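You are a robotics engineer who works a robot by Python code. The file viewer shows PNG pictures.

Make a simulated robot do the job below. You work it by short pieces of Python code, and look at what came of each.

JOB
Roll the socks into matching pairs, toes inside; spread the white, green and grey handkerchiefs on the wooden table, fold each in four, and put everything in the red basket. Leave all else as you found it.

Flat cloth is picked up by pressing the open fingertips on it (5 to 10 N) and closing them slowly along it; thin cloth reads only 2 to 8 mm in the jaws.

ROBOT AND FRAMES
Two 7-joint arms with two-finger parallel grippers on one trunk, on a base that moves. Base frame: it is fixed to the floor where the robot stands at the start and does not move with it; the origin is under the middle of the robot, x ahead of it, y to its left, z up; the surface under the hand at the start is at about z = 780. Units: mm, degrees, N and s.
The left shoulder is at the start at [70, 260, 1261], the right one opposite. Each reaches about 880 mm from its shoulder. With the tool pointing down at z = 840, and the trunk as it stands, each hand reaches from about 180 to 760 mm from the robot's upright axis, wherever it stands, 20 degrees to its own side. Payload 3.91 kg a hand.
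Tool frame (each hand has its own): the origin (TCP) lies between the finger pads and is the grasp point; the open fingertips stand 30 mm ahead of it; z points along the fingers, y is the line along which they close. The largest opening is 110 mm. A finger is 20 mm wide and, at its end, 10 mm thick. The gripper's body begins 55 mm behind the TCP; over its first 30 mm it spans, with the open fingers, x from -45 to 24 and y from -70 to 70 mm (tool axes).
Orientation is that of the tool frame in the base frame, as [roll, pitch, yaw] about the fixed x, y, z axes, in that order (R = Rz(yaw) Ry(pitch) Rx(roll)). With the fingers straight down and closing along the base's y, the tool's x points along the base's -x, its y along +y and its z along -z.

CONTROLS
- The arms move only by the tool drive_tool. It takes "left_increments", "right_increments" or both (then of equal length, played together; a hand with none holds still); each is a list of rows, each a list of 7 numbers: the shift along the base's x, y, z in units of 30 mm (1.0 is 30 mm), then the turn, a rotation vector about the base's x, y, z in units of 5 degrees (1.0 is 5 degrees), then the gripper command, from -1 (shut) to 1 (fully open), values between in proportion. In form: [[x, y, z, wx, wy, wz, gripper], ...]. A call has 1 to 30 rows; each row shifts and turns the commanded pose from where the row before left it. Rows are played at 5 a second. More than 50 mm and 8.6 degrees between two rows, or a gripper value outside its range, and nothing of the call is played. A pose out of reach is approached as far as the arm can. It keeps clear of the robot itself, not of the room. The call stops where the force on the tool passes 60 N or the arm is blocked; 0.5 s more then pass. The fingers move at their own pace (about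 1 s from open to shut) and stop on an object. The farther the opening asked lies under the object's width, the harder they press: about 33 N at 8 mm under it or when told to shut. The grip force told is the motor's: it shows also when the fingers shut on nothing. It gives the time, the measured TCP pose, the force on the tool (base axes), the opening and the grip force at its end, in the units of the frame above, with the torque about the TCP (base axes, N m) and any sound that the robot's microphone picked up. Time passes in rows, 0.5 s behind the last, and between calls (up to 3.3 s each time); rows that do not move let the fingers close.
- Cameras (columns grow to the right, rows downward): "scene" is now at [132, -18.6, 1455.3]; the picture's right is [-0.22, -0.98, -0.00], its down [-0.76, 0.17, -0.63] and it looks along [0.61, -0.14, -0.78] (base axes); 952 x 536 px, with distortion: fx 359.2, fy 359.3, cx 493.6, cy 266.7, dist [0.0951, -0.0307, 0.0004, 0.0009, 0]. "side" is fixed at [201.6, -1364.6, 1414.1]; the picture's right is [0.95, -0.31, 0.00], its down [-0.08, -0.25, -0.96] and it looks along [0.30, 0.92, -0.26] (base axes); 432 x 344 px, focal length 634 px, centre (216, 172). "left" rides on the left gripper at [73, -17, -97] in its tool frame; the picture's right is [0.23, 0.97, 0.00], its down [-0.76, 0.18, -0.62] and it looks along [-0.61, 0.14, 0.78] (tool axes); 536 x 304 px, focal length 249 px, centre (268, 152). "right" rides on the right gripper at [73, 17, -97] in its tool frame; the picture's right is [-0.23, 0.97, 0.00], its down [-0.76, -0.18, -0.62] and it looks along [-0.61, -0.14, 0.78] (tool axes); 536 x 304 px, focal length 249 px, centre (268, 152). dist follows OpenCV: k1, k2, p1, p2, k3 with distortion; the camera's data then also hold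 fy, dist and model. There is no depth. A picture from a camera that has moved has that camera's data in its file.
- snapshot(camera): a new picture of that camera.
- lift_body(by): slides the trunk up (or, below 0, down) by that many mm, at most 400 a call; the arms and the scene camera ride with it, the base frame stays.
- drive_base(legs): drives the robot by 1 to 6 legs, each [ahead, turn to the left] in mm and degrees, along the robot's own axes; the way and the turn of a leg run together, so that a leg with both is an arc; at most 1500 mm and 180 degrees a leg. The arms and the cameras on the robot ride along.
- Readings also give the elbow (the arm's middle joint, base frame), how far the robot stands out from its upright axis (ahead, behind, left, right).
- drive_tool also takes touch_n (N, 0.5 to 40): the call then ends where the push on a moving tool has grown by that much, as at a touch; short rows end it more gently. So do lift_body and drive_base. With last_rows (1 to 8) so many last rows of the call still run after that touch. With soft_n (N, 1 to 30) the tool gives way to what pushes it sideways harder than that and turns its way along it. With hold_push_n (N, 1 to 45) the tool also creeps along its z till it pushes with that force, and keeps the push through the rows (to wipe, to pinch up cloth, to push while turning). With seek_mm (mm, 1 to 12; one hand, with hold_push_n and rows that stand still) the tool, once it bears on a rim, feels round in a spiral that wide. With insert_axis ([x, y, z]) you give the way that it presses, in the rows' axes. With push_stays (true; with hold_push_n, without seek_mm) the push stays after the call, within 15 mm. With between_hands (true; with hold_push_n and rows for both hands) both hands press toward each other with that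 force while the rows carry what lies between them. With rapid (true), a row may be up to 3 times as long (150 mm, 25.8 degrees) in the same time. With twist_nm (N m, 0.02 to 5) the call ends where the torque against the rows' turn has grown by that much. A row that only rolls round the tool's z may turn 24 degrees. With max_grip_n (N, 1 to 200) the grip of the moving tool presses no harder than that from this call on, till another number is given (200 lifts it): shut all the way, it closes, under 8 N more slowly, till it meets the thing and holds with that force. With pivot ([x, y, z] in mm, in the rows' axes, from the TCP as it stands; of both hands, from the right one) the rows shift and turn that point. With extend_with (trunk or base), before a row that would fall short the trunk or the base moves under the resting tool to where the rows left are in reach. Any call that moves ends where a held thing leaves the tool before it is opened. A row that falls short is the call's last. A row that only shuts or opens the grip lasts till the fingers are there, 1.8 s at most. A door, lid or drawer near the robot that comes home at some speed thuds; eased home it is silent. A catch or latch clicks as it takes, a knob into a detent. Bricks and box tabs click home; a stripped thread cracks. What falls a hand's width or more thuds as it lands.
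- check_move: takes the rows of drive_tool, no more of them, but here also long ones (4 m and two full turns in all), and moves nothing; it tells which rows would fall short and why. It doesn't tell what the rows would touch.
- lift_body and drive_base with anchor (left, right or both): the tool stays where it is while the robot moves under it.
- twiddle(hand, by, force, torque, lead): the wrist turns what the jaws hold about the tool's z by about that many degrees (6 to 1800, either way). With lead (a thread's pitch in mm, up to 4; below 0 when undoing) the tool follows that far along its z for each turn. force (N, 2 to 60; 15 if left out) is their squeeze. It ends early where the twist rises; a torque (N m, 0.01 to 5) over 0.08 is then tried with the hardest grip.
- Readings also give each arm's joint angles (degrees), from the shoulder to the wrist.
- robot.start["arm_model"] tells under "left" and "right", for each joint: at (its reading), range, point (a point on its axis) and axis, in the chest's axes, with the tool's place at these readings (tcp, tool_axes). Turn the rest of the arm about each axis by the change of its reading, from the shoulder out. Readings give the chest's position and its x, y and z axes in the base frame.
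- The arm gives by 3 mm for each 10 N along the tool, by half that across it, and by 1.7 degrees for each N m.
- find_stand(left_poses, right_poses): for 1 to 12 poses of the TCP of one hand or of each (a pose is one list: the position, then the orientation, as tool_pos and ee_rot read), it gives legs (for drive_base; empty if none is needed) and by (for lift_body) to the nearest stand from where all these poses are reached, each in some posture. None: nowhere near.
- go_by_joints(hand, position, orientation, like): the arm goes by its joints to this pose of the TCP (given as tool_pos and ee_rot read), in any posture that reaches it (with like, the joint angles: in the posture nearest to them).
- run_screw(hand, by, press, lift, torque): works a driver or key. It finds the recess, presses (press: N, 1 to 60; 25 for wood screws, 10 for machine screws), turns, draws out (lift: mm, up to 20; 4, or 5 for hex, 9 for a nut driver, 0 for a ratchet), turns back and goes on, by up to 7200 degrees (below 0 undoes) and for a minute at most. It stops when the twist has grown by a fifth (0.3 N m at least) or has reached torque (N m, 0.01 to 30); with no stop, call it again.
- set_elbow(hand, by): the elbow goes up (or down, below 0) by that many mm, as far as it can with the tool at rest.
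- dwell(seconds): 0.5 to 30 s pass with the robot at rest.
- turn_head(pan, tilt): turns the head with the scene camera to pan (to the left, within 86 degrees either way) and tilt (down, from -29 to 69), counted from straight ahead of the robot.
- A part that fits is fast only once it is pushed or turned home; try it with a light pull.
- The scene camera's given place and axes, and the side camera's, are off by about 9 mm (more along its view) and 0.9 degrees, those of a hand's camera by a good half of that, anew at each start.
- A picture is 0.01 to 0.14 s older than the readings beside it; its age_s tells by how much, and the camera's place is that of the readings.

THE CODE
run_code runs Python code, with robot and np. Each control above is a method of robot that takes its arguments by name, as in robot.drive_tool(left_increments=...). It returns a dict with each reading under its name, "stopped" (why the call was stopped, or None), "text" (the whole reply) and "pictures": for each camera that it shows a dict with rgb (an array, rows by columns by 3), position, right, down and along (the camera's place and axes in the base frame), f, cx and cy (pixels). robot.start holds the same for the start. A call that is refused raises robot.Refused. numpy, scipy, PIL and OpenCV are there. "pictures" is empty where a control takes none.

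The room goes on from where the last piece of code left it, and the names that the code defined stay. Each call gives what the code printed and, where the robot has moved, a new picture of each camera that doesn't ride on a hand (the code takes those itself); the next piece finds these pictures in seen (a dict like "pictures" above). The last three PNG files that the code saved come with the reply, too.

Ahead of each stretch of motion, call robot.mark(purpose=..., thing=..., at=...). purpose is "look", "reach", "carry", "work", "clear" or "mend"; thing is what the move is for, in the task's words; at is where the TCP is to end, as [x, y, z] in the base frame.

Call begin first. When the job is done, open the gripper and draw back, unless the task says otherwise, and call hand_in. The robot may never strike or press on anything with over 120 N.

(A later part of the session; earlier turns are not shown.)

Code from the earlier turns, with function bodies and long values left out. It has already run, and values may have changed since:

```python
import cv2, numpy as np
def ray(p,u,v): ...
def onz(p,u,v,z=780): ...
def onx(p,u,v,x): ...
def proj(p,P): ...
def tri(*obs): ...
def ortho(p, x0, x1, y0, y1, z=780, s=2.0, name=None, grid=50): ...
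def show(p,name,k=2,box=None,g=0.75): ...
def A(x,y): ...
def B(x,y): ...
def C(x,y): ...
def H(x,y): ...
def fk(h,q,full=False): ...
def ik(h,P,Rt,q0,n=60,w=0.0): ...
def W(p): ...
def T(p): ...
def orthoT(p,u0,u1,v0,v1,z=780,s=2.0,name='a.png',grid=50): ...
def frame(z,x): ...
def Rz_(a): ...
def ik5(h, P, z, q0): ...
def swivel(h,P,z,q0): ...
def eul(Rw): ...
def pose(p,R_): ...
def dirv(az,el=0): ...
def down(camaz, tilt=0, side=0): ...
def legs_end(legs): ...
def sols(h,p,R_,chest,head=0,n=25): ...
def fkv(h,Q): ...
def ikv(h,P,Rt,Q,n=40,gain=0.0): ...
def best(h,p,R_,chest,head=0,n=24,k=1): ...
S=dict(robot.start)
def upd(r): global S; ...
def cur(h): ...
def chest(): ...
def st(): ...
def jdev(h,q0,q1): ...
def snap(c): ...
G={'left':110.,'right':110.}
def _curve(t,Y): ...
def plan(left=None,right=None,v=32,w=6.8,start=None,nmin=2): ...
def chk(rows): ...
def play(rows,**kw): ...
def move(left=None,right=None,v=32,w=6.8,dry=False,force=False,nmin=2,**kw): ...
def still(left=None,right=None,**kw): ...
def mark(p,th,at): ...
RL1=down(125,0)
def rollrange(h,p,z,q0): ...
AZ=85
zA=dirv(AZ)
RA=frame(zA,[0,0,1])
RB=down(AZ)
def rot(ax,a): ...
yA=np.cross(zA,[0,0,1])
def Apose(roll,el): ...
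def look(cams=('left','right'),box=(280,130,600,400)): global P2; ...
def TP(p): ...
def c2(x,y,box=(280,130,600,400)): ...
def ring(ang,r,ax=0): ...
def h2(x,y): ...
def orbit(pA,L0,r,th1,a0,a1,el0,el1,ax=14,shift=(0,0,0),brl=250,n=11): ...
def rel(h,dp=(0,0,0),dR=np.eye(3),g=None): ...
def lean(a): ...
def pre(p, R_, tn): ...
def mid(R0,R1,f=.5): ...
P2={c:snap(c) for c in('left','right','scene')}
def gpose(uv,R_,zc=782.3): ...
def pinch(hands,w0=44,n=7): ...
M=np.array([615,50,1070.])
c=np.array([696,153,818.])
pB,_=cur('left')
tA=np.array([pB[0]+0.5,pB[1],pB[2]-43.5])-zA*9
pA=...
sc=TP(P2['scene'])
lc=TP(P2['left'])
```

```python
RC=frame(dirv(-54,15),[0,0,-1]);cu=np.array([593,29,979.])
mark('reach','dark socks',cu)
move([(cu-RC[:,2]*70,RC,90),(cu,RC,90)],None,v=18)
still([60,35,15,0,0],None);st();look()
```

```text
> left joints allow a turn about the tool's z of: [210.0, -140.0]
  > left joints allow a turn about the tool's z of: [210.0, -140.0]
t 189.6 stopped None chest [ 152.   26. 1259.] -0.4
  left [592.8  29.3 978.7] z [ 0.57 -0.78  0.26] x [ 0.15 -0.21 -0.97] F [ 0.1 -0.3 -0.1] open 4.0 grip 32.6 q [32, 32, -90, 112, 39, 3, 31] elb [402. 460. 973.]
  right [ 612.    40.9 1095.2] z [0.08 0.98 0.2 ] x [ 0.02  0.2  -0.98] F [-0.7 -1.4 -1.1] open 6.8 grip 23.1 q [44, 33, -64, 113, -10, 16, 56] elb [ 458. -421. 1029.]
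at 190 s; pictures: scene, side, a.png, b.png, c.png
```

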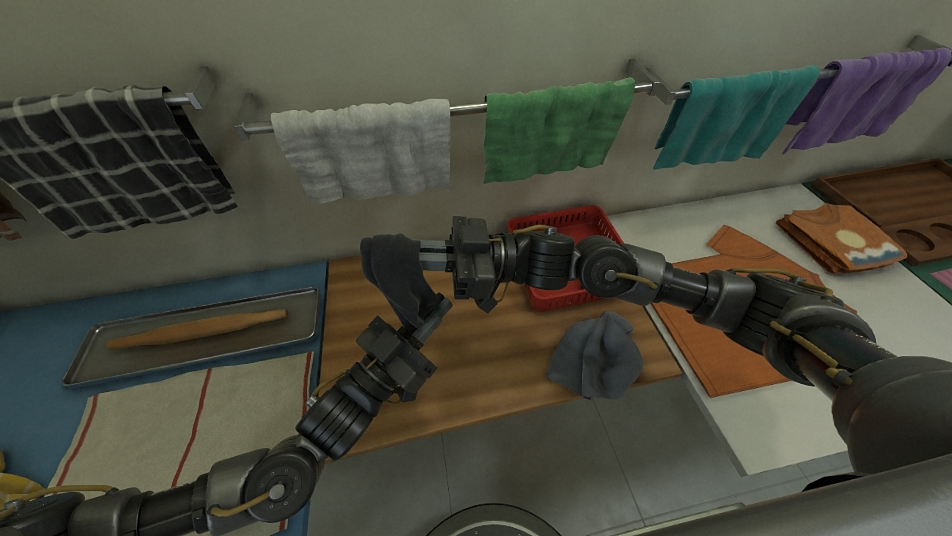

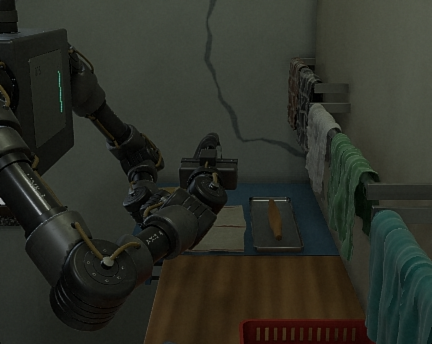

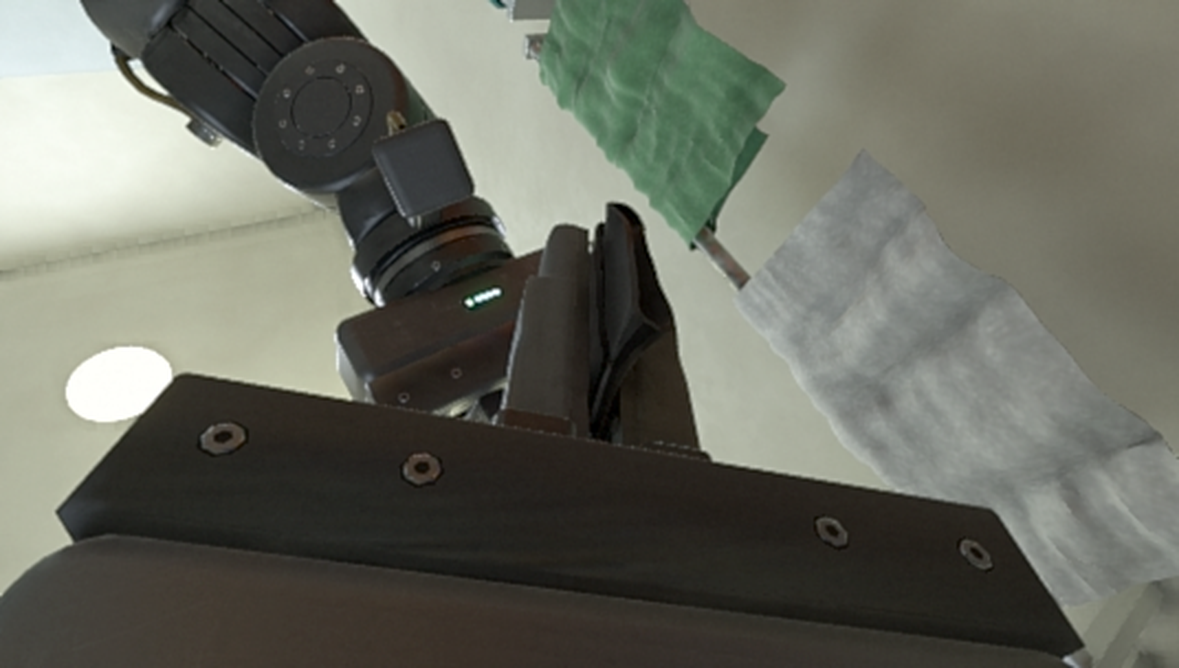

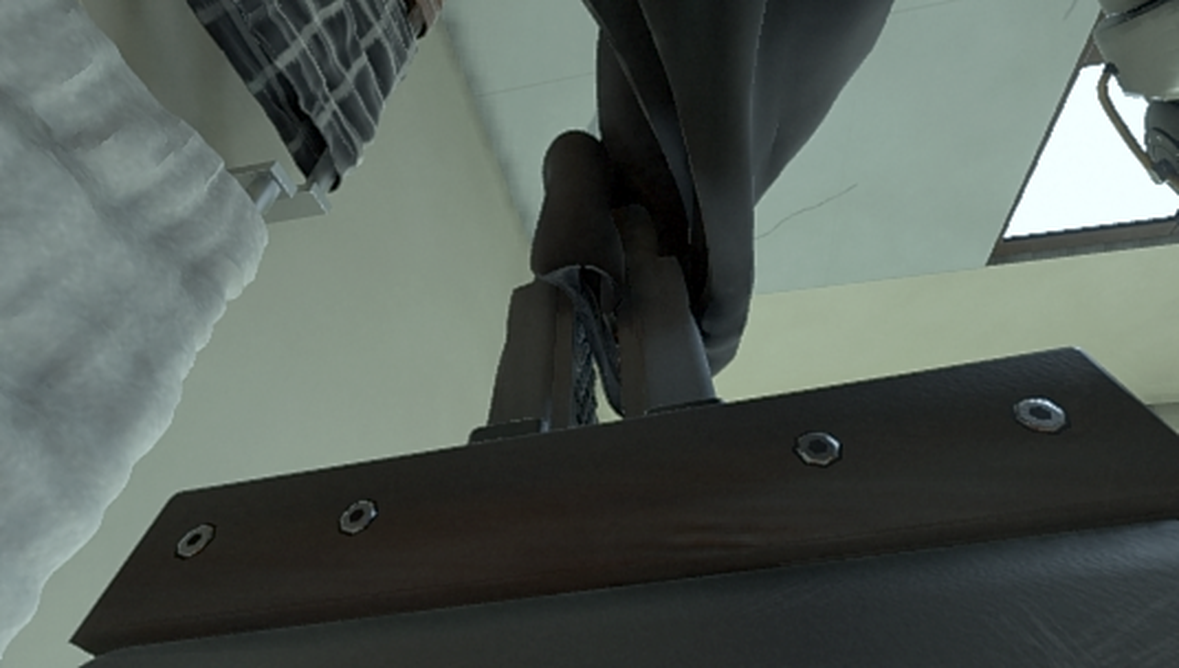

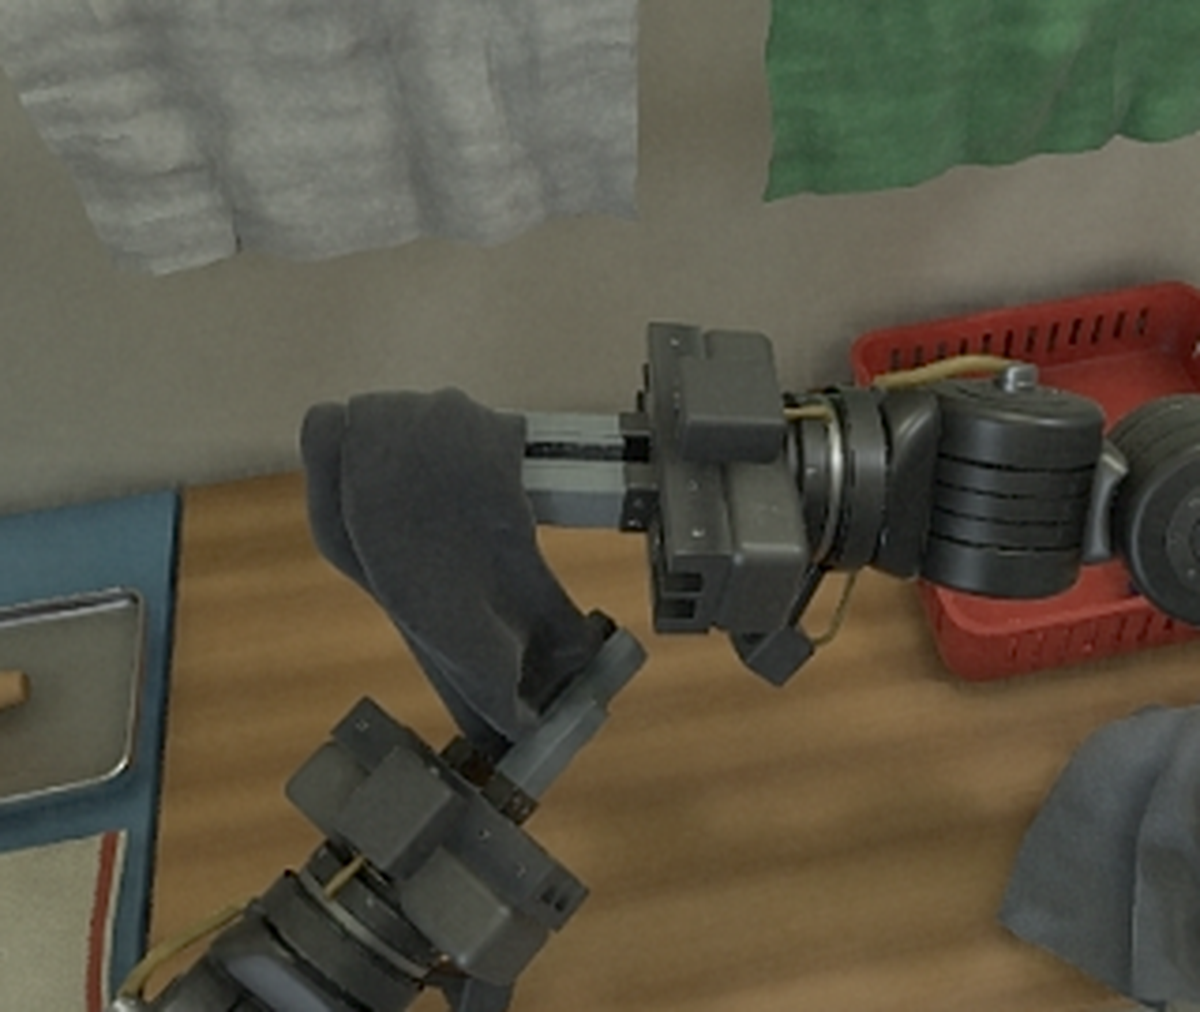

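```python
def orbit2(pA,L0,L1,th1,a0,a1,el0,el1,ax=14,shift=(0,0,0),brl=232,n=10,r=20):
    LL=[];RR_=[]
    for i in range(1,n+1):
        f=i/n;th=th1*f;ar=a0+(a1-a0)*f;el=el0+(el1-el0)*f;c=pA+np.array(shift)*min(1,f*4)
        z=dirv(AZ,el);up=np.cross(yA,z);d=lambda a:np.sin(np.radians(a))*yA-np.cos(np.radians(a))*up
        L=L0+(L1-L0)*f;axx=ax-(1-min(1,f*5))*25
        p=c+z*axx+r*d(th-90)+L*d(th)
        b=th if th<brl-40 else brl-40+40*np.tanh((th-brl+40)/40)
        Rb=frame(-z,d(b))
        if i==1:Rb=rot([0,0,1],18)@Rb
        LL.append((p,Rb,0));RR_.append((c,Apose(ar,el),0))
    return LL,RR_
LL,RR_=orbit2(pA,113,40,310,180,62,12,4,shift=(-5,0,-10))
rows,tr=move(LL,RR_,v=20,dry=True)
mark('work','dark socks',LL[7][0])
move(LL[:8],RR_[:8],v=20);st();look()
```

```text
rows 41 every row is in reach
  > left joints allow a turn about the tool's z of: [20.0, -320.0]
  > right joints allow a turn about the tool's z of: [210.0, -140.0]
t 201.6 stopped None chest [ 153.   26. 1259.] -0.4
  left [ 565.3   54.2 1125.7] z [-0.08 -0.99 -0.09] x [-0.74 -0.    0.67] F [ 0.9 -0.3  0.4] open 4.0 grip 32.9 q [94, 43, -122, 125, 17, 14, -153] elb [ 521.  521. 1262.]
  right [ 606.8   40.  1086.4] z [0.08 0.99 0.1 ] x [ 0.99 -0.09  0.08] F [-1.3 -1.2 -0.8] open 6.8 grip 23.0 q [52, 36, -75, 115, -5, 12, -35] elb [ 476. -438. 1066.]
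at 202 s; pictures: scene, side, a.png, b.png, c.png
```

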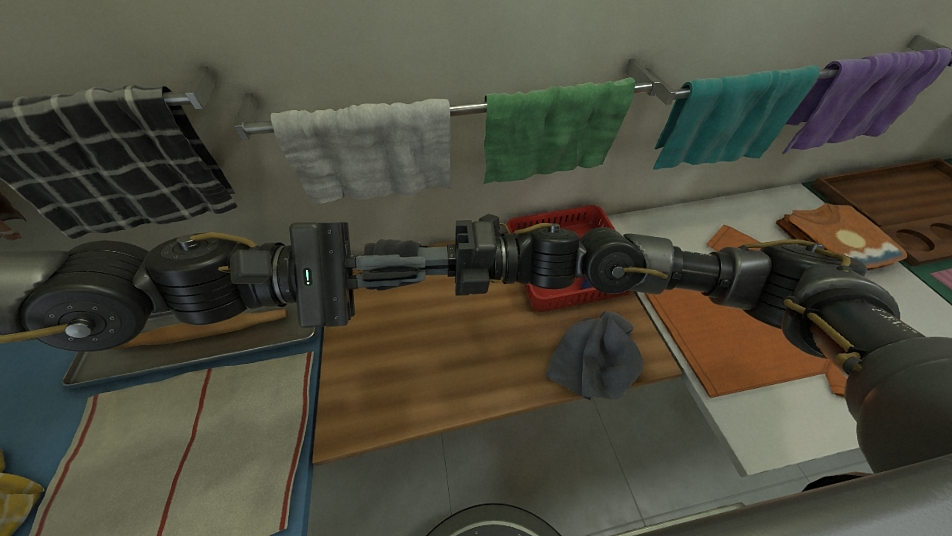

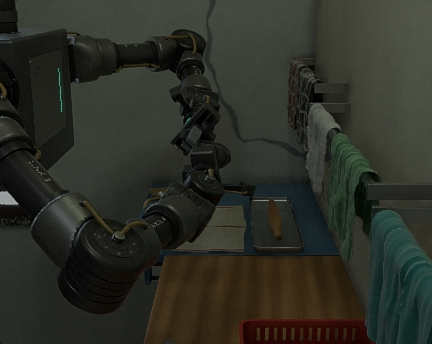

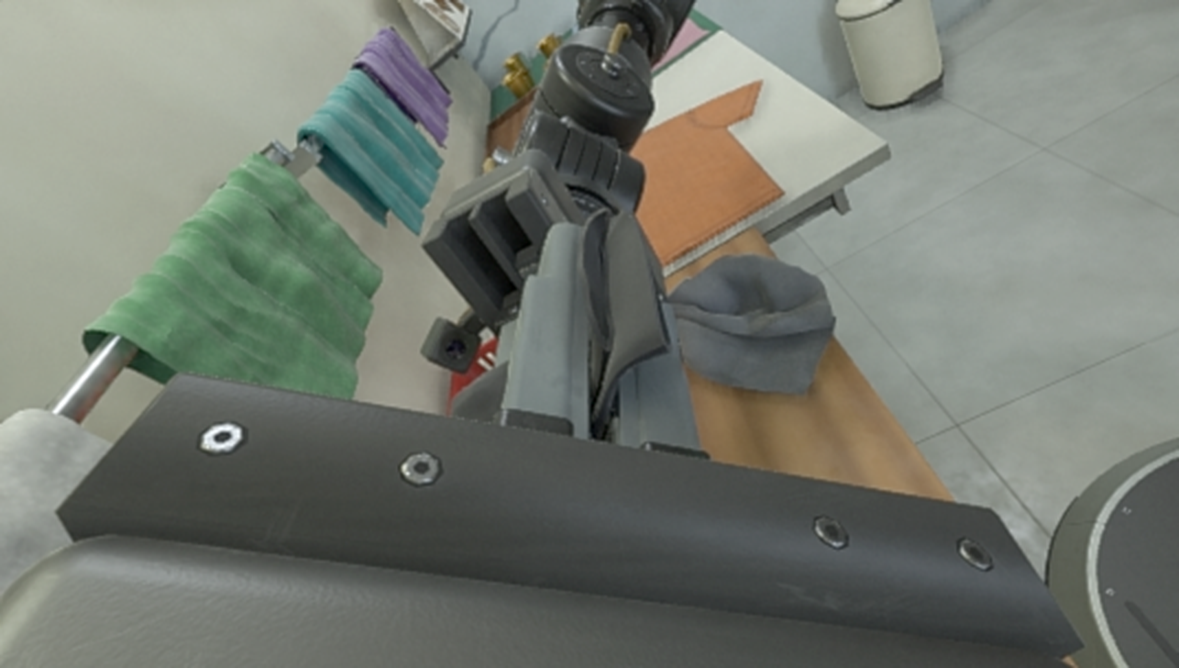

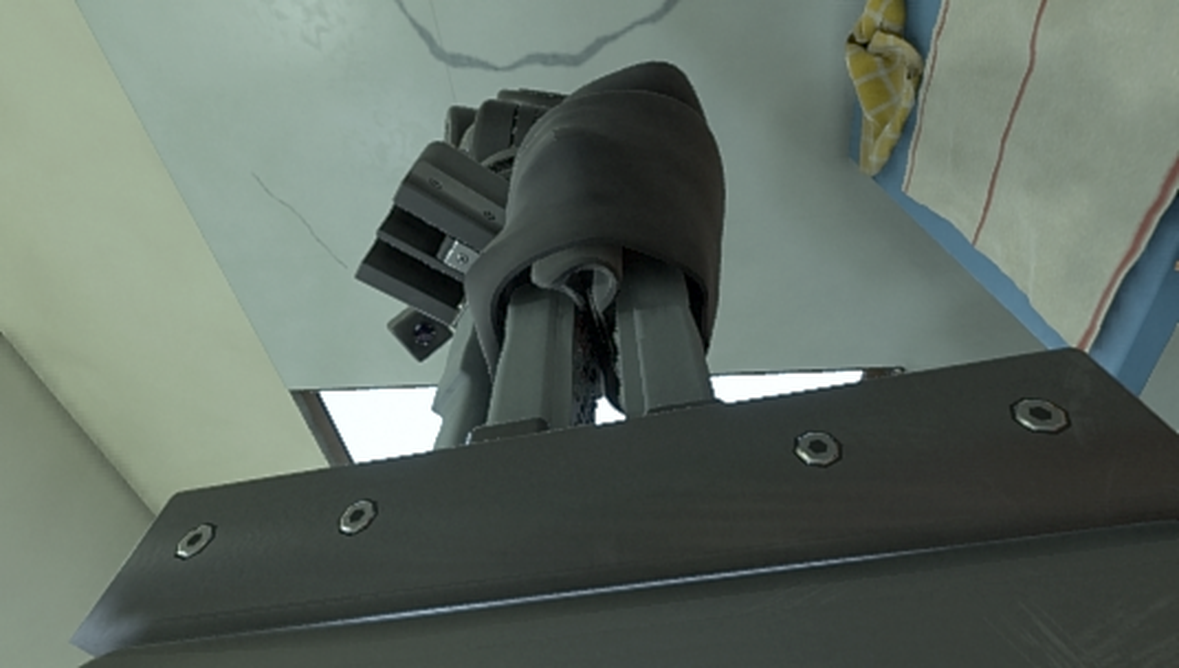

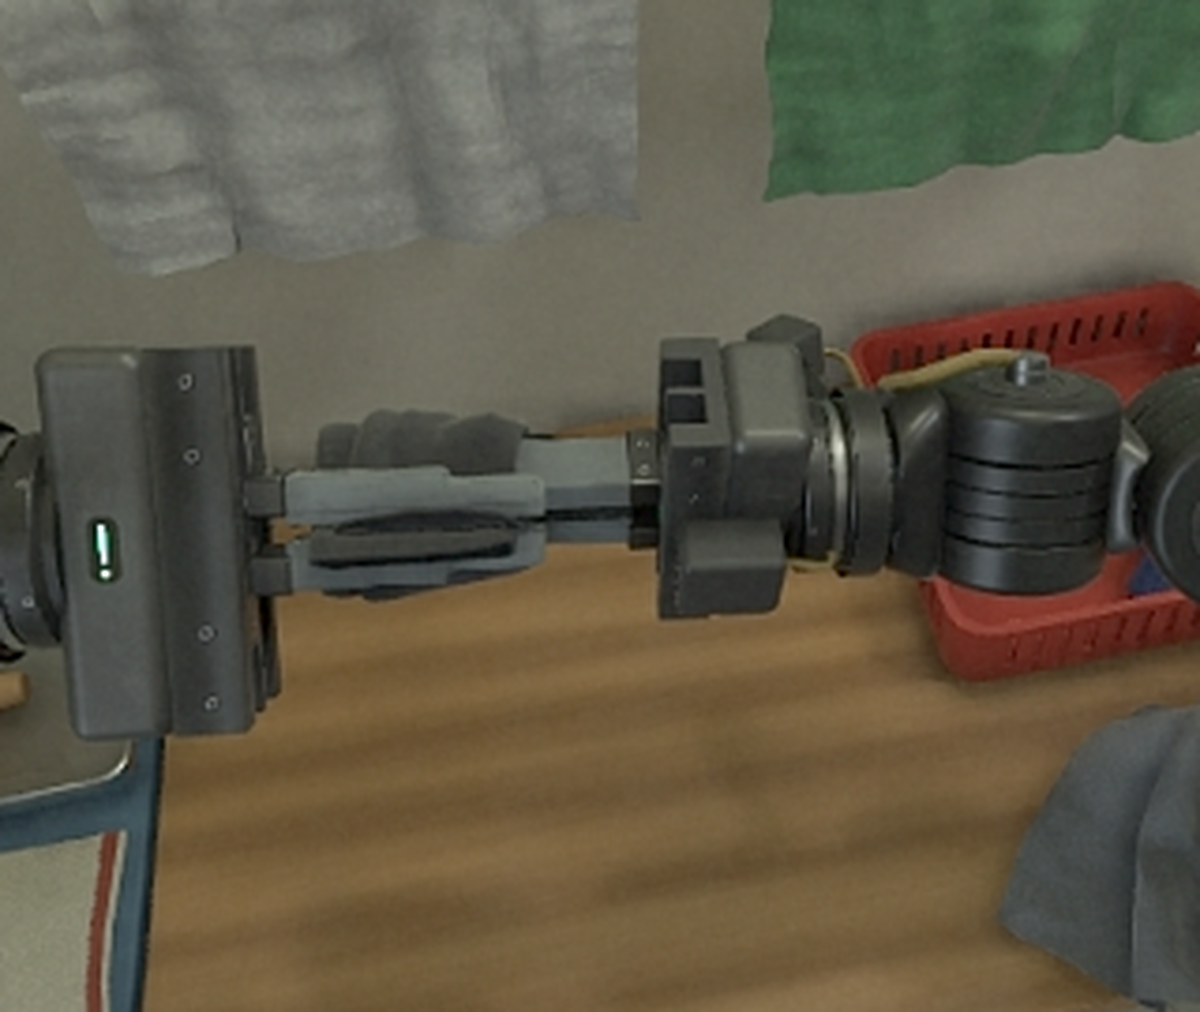

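```python
mark('work','dark socks',LL[-1][0])
move(LL[8:],RR_[8:],v=14);st()
pA=RR_[-1][0];zE=dirv(AZ,4);pLc,RLc,_=LL[-1]
mark('clear','dark socks',pLc+[-40,50,0])
still([16,28],None)
RG=frame(dirv(-95,-83),dirv(-95,7));tg=pA+zE*43.5+[2,0,2]
move([(pLc+[-26,0,-6],RLc,28),(pLc+[-42,12,-4],RLc,40),(pLc+[-30,70,30],mid(RLc,RG,.25),70)],[(pA,Apose(62,4),0),(pA,Apose(52,4),0),(pA,Apose(38,4),0)],v=16);st();look()
```

```text
> left joints allow a turn about the tool's z of: [10.0, -340.0]
  > right joints allow a turn about the tool's z of: [230.0, -120.0]
t 203.1 stopped None chest [ 153.   26. 1259.] -0.4
  left [ 564.9   58.1 1079.2] z [-0.09 -0.99 -0.07] x [-0.79  0.03  0.61] F [ 0.6 -0.7  6.9] open 4.7 grip 32.5 q [87, 42, -124, 121, 20, 18, -164] elb [ 524.  517. 1228.]
  right [ 607.2   39.5 1083.9] z [0.09 0.99 0.07] x [ 0.87 -0.11  0.47] F [-0.7 -0.7 -7.3] open 6.8 grip 22.6 q [54, 37, -77, 116, -5, 10, -58] elb [ 481. -440. 1075.]
  > left joints allow a turn about the tool's z of: [10.0, -340.0]
  > left joints allow a turn about the tool's z of: [20.0, -310.0]
  > right joints allow a turn about the tool's z of: [260.0, -90.0]
t 206.4 stopped None chest [ 152.   26. 1261.] -0.4
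  left [ 535.8  128.6 1106.4] z [ 0.05 -0.92 -0.4 ] x [-0.66 -0.33  0.68] F [ 0.  -0.3  0.7] open 69.8 grip 0.1 q [102, 56, -120, 138, -6, 4, -146] elb [ 456.  584. 1293.]
  right [ 605.7   40.8 1084.1] z [0.09 0.99 0.07] x [ 0.61 -0.1   0.78] F [-0.4 -1.  -0.7] open 6.8 grip 22.5 q [55, 37, -79, 116, -4, 10, -81] elb [ 484. -440. 1081.]
at 206 s; pictures: scene, side, a.png, b.png, c.png
```

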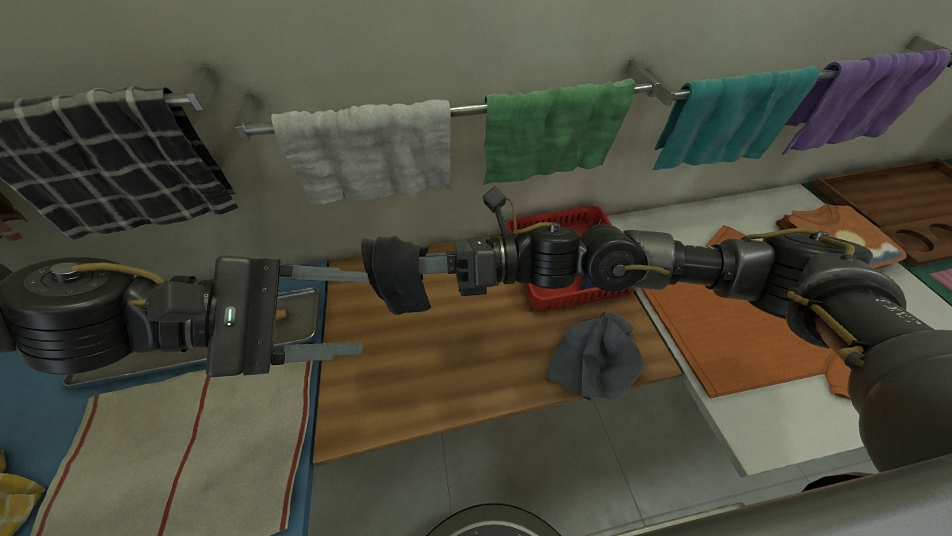

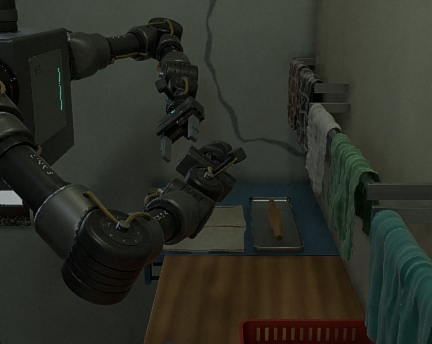

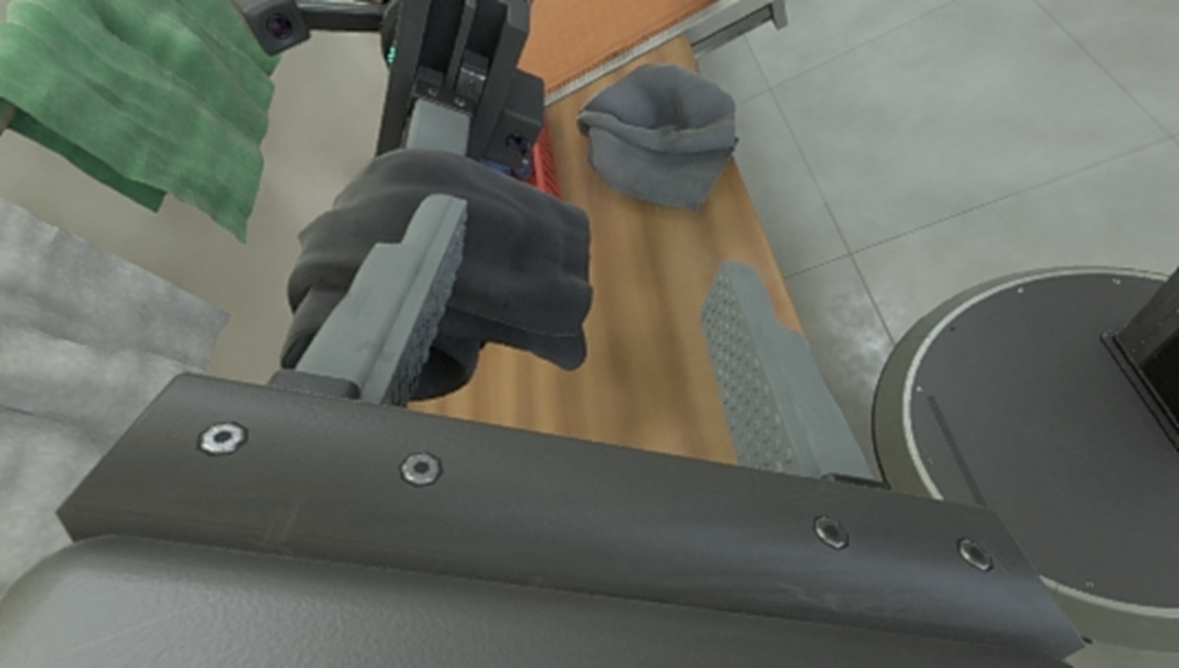

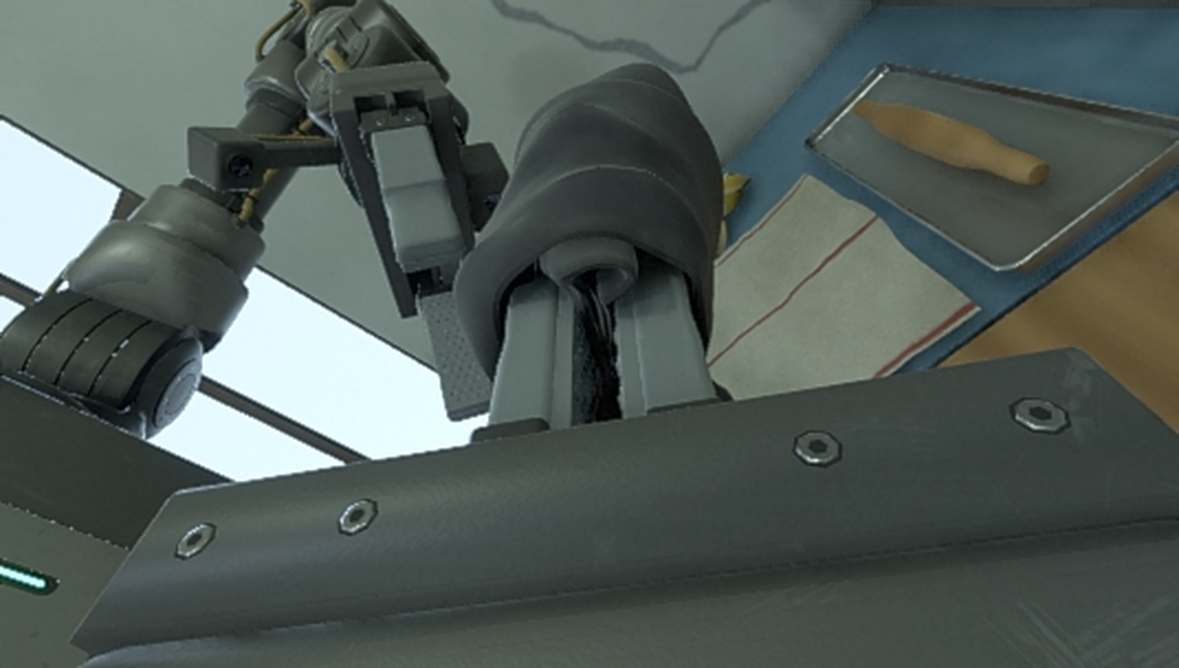

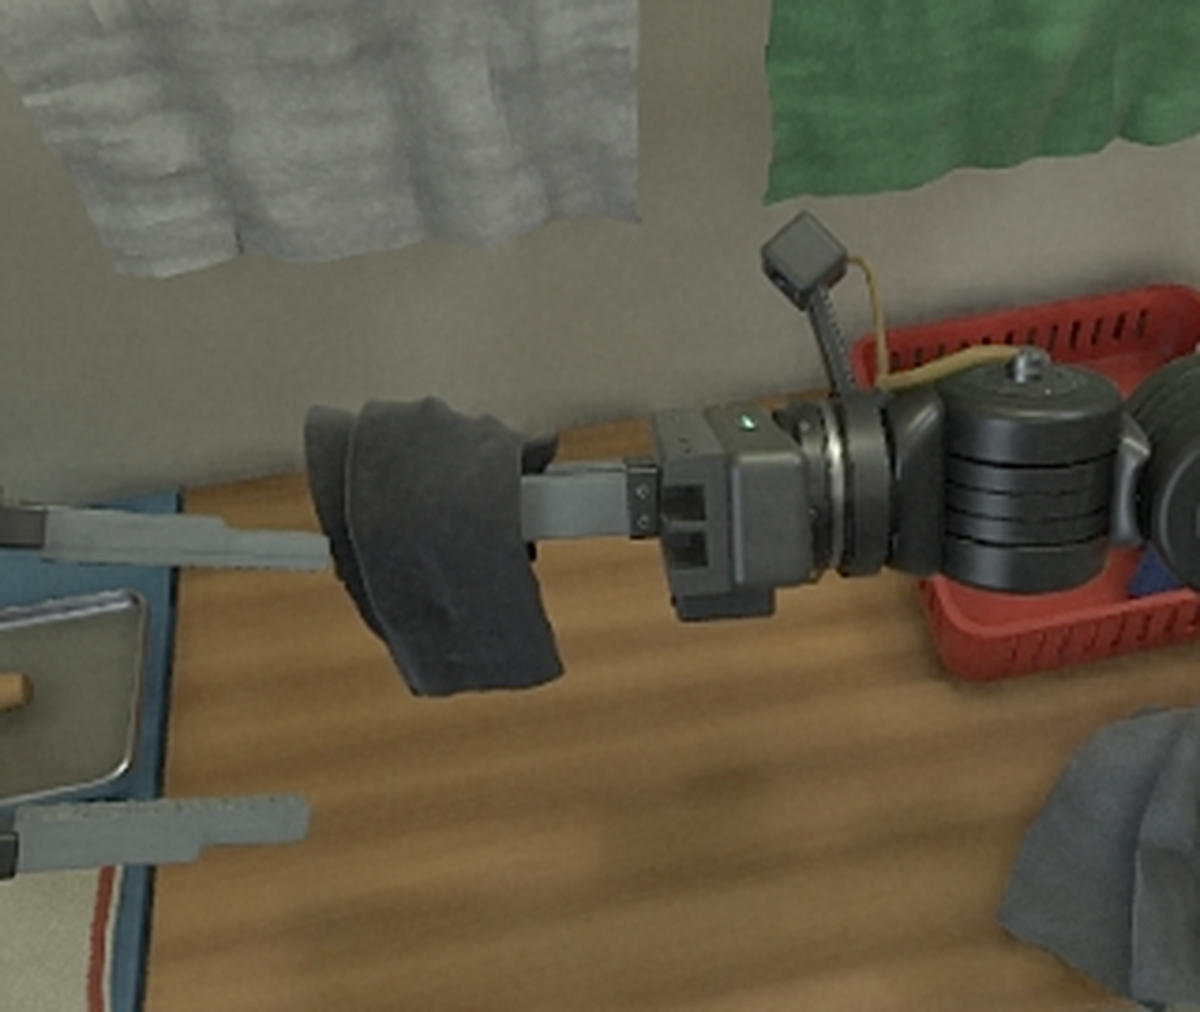

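```python
pA,_=cur('right');pL,rL=cur('left')
tg=pA+zE*44+[3,0,2]
mark('reach','dark socks',tg)
move([(tg+zE*62+[-8,0,14],mid(rL,RG,.75),104),(tg+zE*34+[0,0,0],RG,108),(tg,RG,108)],[(pA,Apose(20,4),0),(pA,Apose(12,4),0),(pA,Apose(12,4),0)],v=18);st();look()
```

```text
> left joints allow a turn about the tool's z of: [90.0, -260.0]
  > right joints allow a turn about the tool's z of: [280.0, -70.0]
t 209.6 stopped None chest [ 153.   26. 1259.] -0.4
  left [ 612.6   84.1 1088.8] z [-0.02 -0.13 -0.99] x [-0.08 -0.99  0.13] F [-0.2  0.2  0. ] open 107.6 grip 0.1 q [125, 10, -122, 113, -47, 22, -82] elb [ 544.  325. 1460.]
  right [ 606.    40.3 1084.8] z [0.08 0.99 0.07] x [ 0.2  -0.08  0.98] F [-0.9 -1.2 -1.1] open 6.8 grip 22.7 q [56, 37, -80, 116, -2, 10, -107] elb [ 487. -442. 1085.]
at 210 s; pictures: scene, side, a.png, b.png, c.png
```

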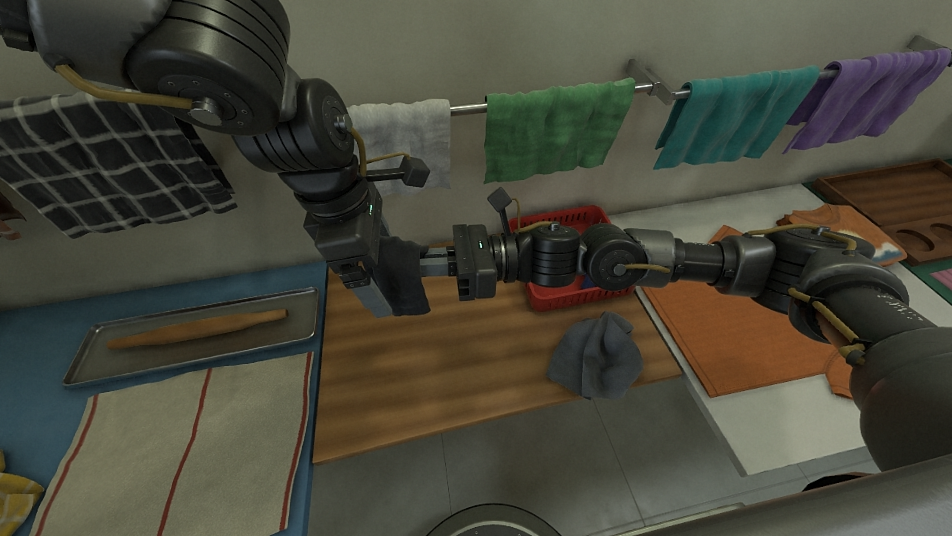

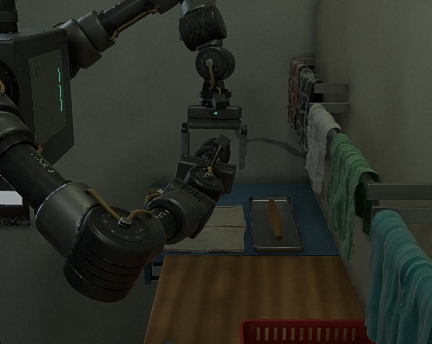

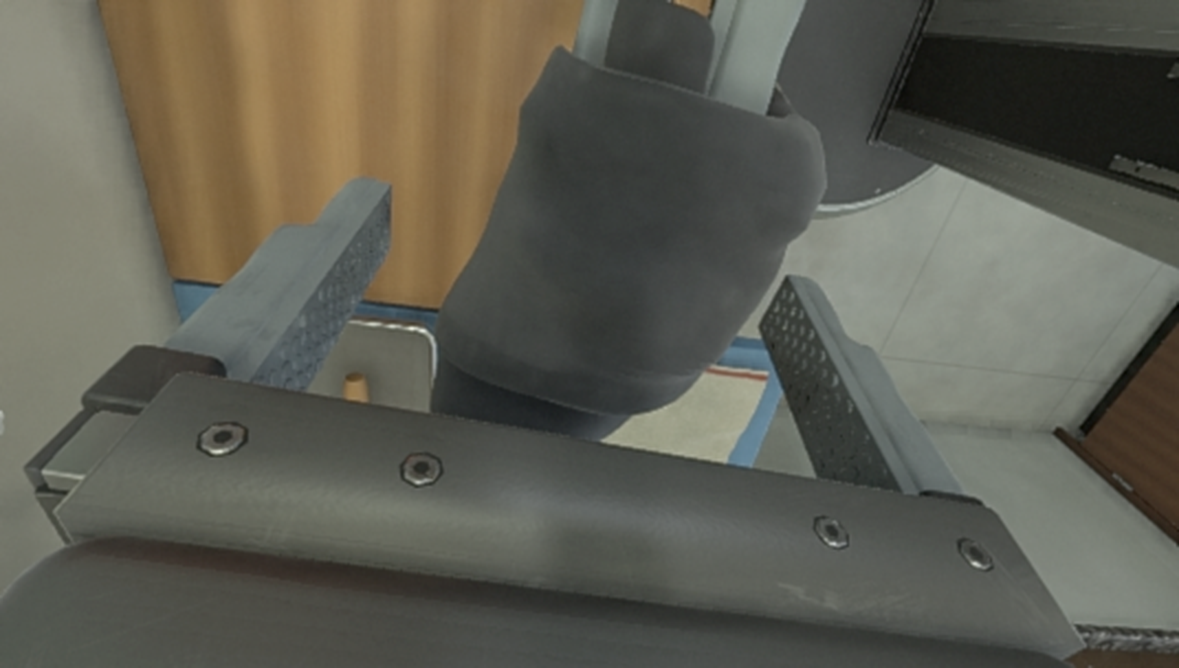

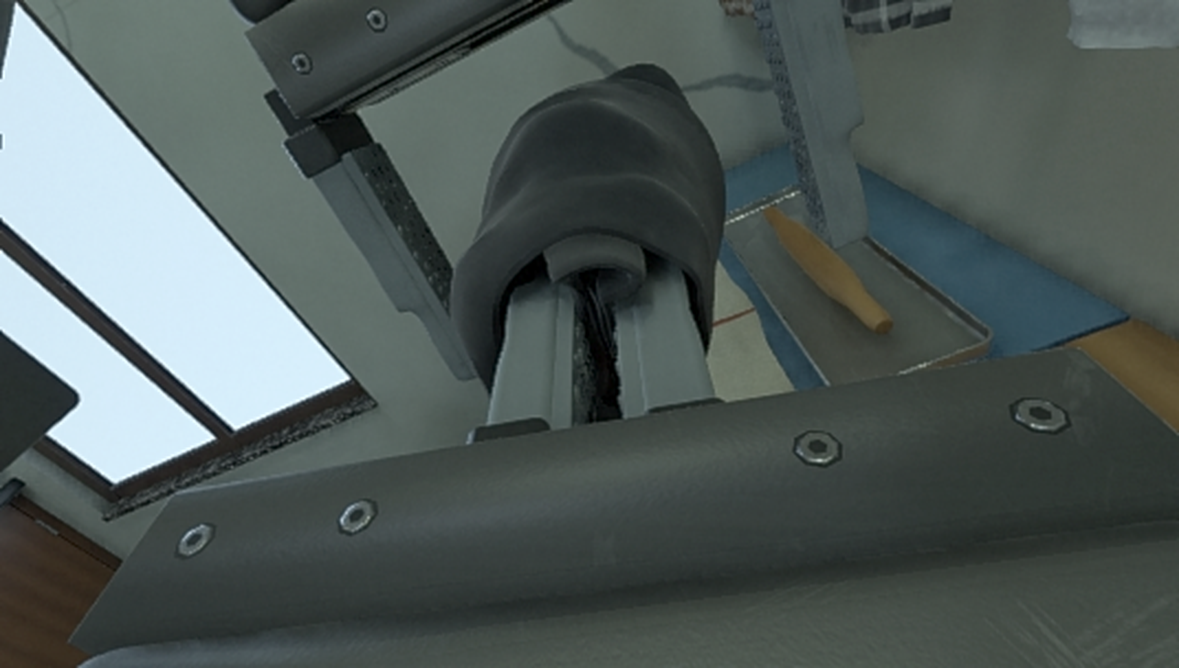

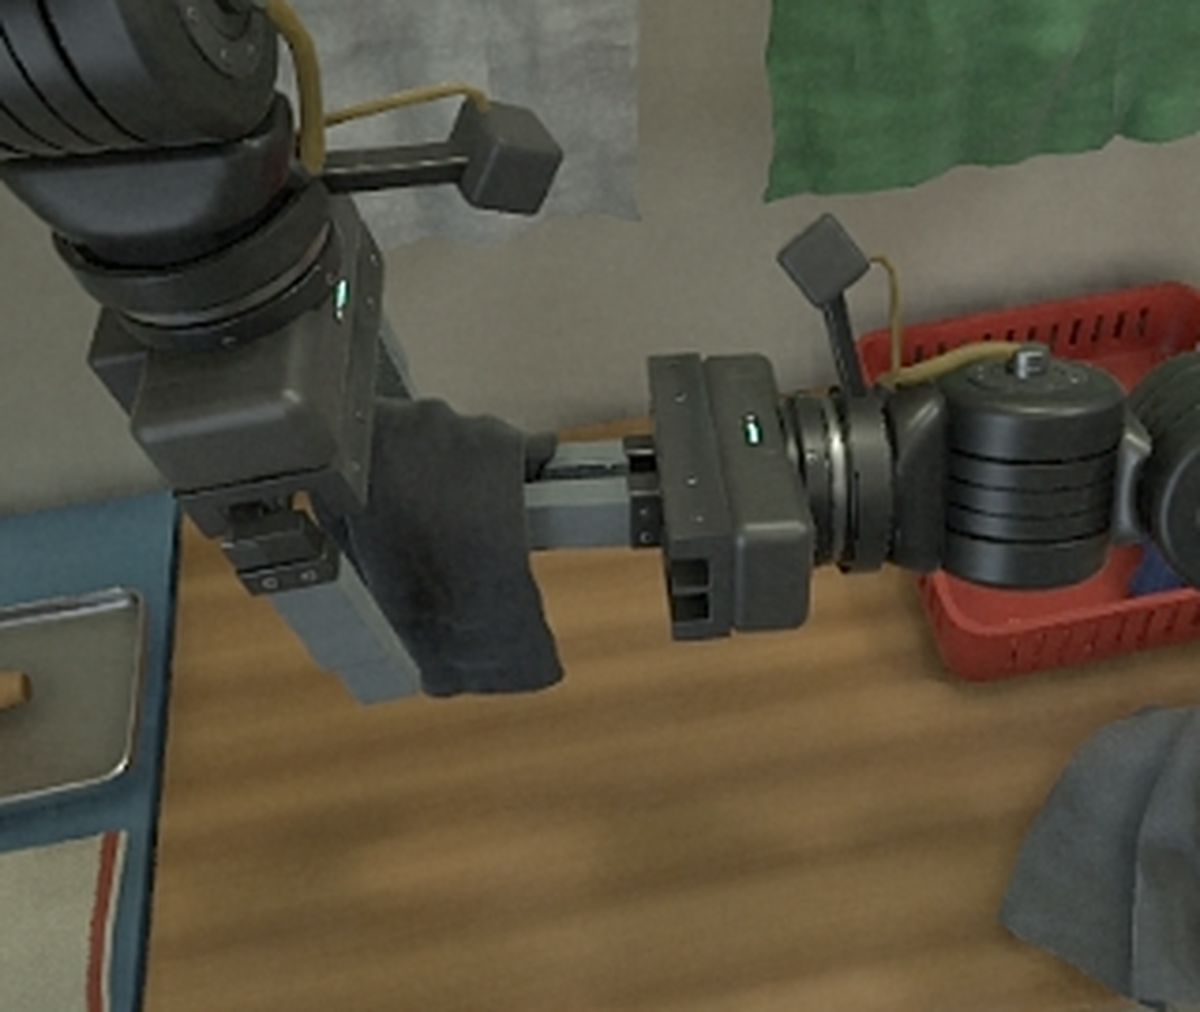

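```python
mark('work','dark socks',tg)
still([70,45,28,0,0],[0,0,12.5,12.5,12.5]);st()
if 6<S['left_opening']<26:
    mark('clear','dark socks',pA-zE*110)
    p,r=cur('right')
    r_=move(None,[(p-zE*42,r,12.5)],v=7);st()
    G['right']=12.5
look()
```

```text
> left joints allow a turn about the tool's z of: [90.0, -260.0]
  > right joints allow a turn about the tool's z of: [280.0, -70.0]
t 213.1 stopped None chest [ 153.   26. 1259.] -0.4
  left [ 613.    85.2 1088.8] z [-0.01 -0.12 -0.99] x [-0.08 -0.99  0.13] F [-0.5  3.8  0.3] open 9.9 grip 32.3 q [125, 10, -122, 113, -47, 22, -82] elb [ 544.  325. 1460.]
  right [ 606.6   38.6 1084.6] z [0.08 0.99 0.07] x [ 0.2  -0.08  0.98] F [-0.2 -5.  -0.7] open 12.4 grip 0.1 q [56, 38, -80, 116, -2, 10, -107] elb [ 486. -443. 1085.]
  > right joints allow a turn about the tool's z of: [280.0, -60.0]
t 214.7 stopped None chest [ 152.   26. 1259.] -0.4
  left [ 612.8   84.2 1088.9] z [-0.01 -0.13 -0.99] x [-0.08 -0.99  0.13] F [0.  0.2 0.2] open 9.9 grip 31.5 q [125, 10, -121, 113, -47, 22, -82] elb [ 544.  325. 1460.]
  right [ 602.3   -1.8 1081.8] z [0.08 0.99 0.07] x [ 0.2  -0.08  0.98] F [-0.6 -1.1 -0.7] open 12.7 grip 0.0 q [55, 44, -80, 117, -2, 15, -107] elb [ 463. -475. 1094.]
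at 215 s; pictures: scene, side, a.png, b.png, c.png
```

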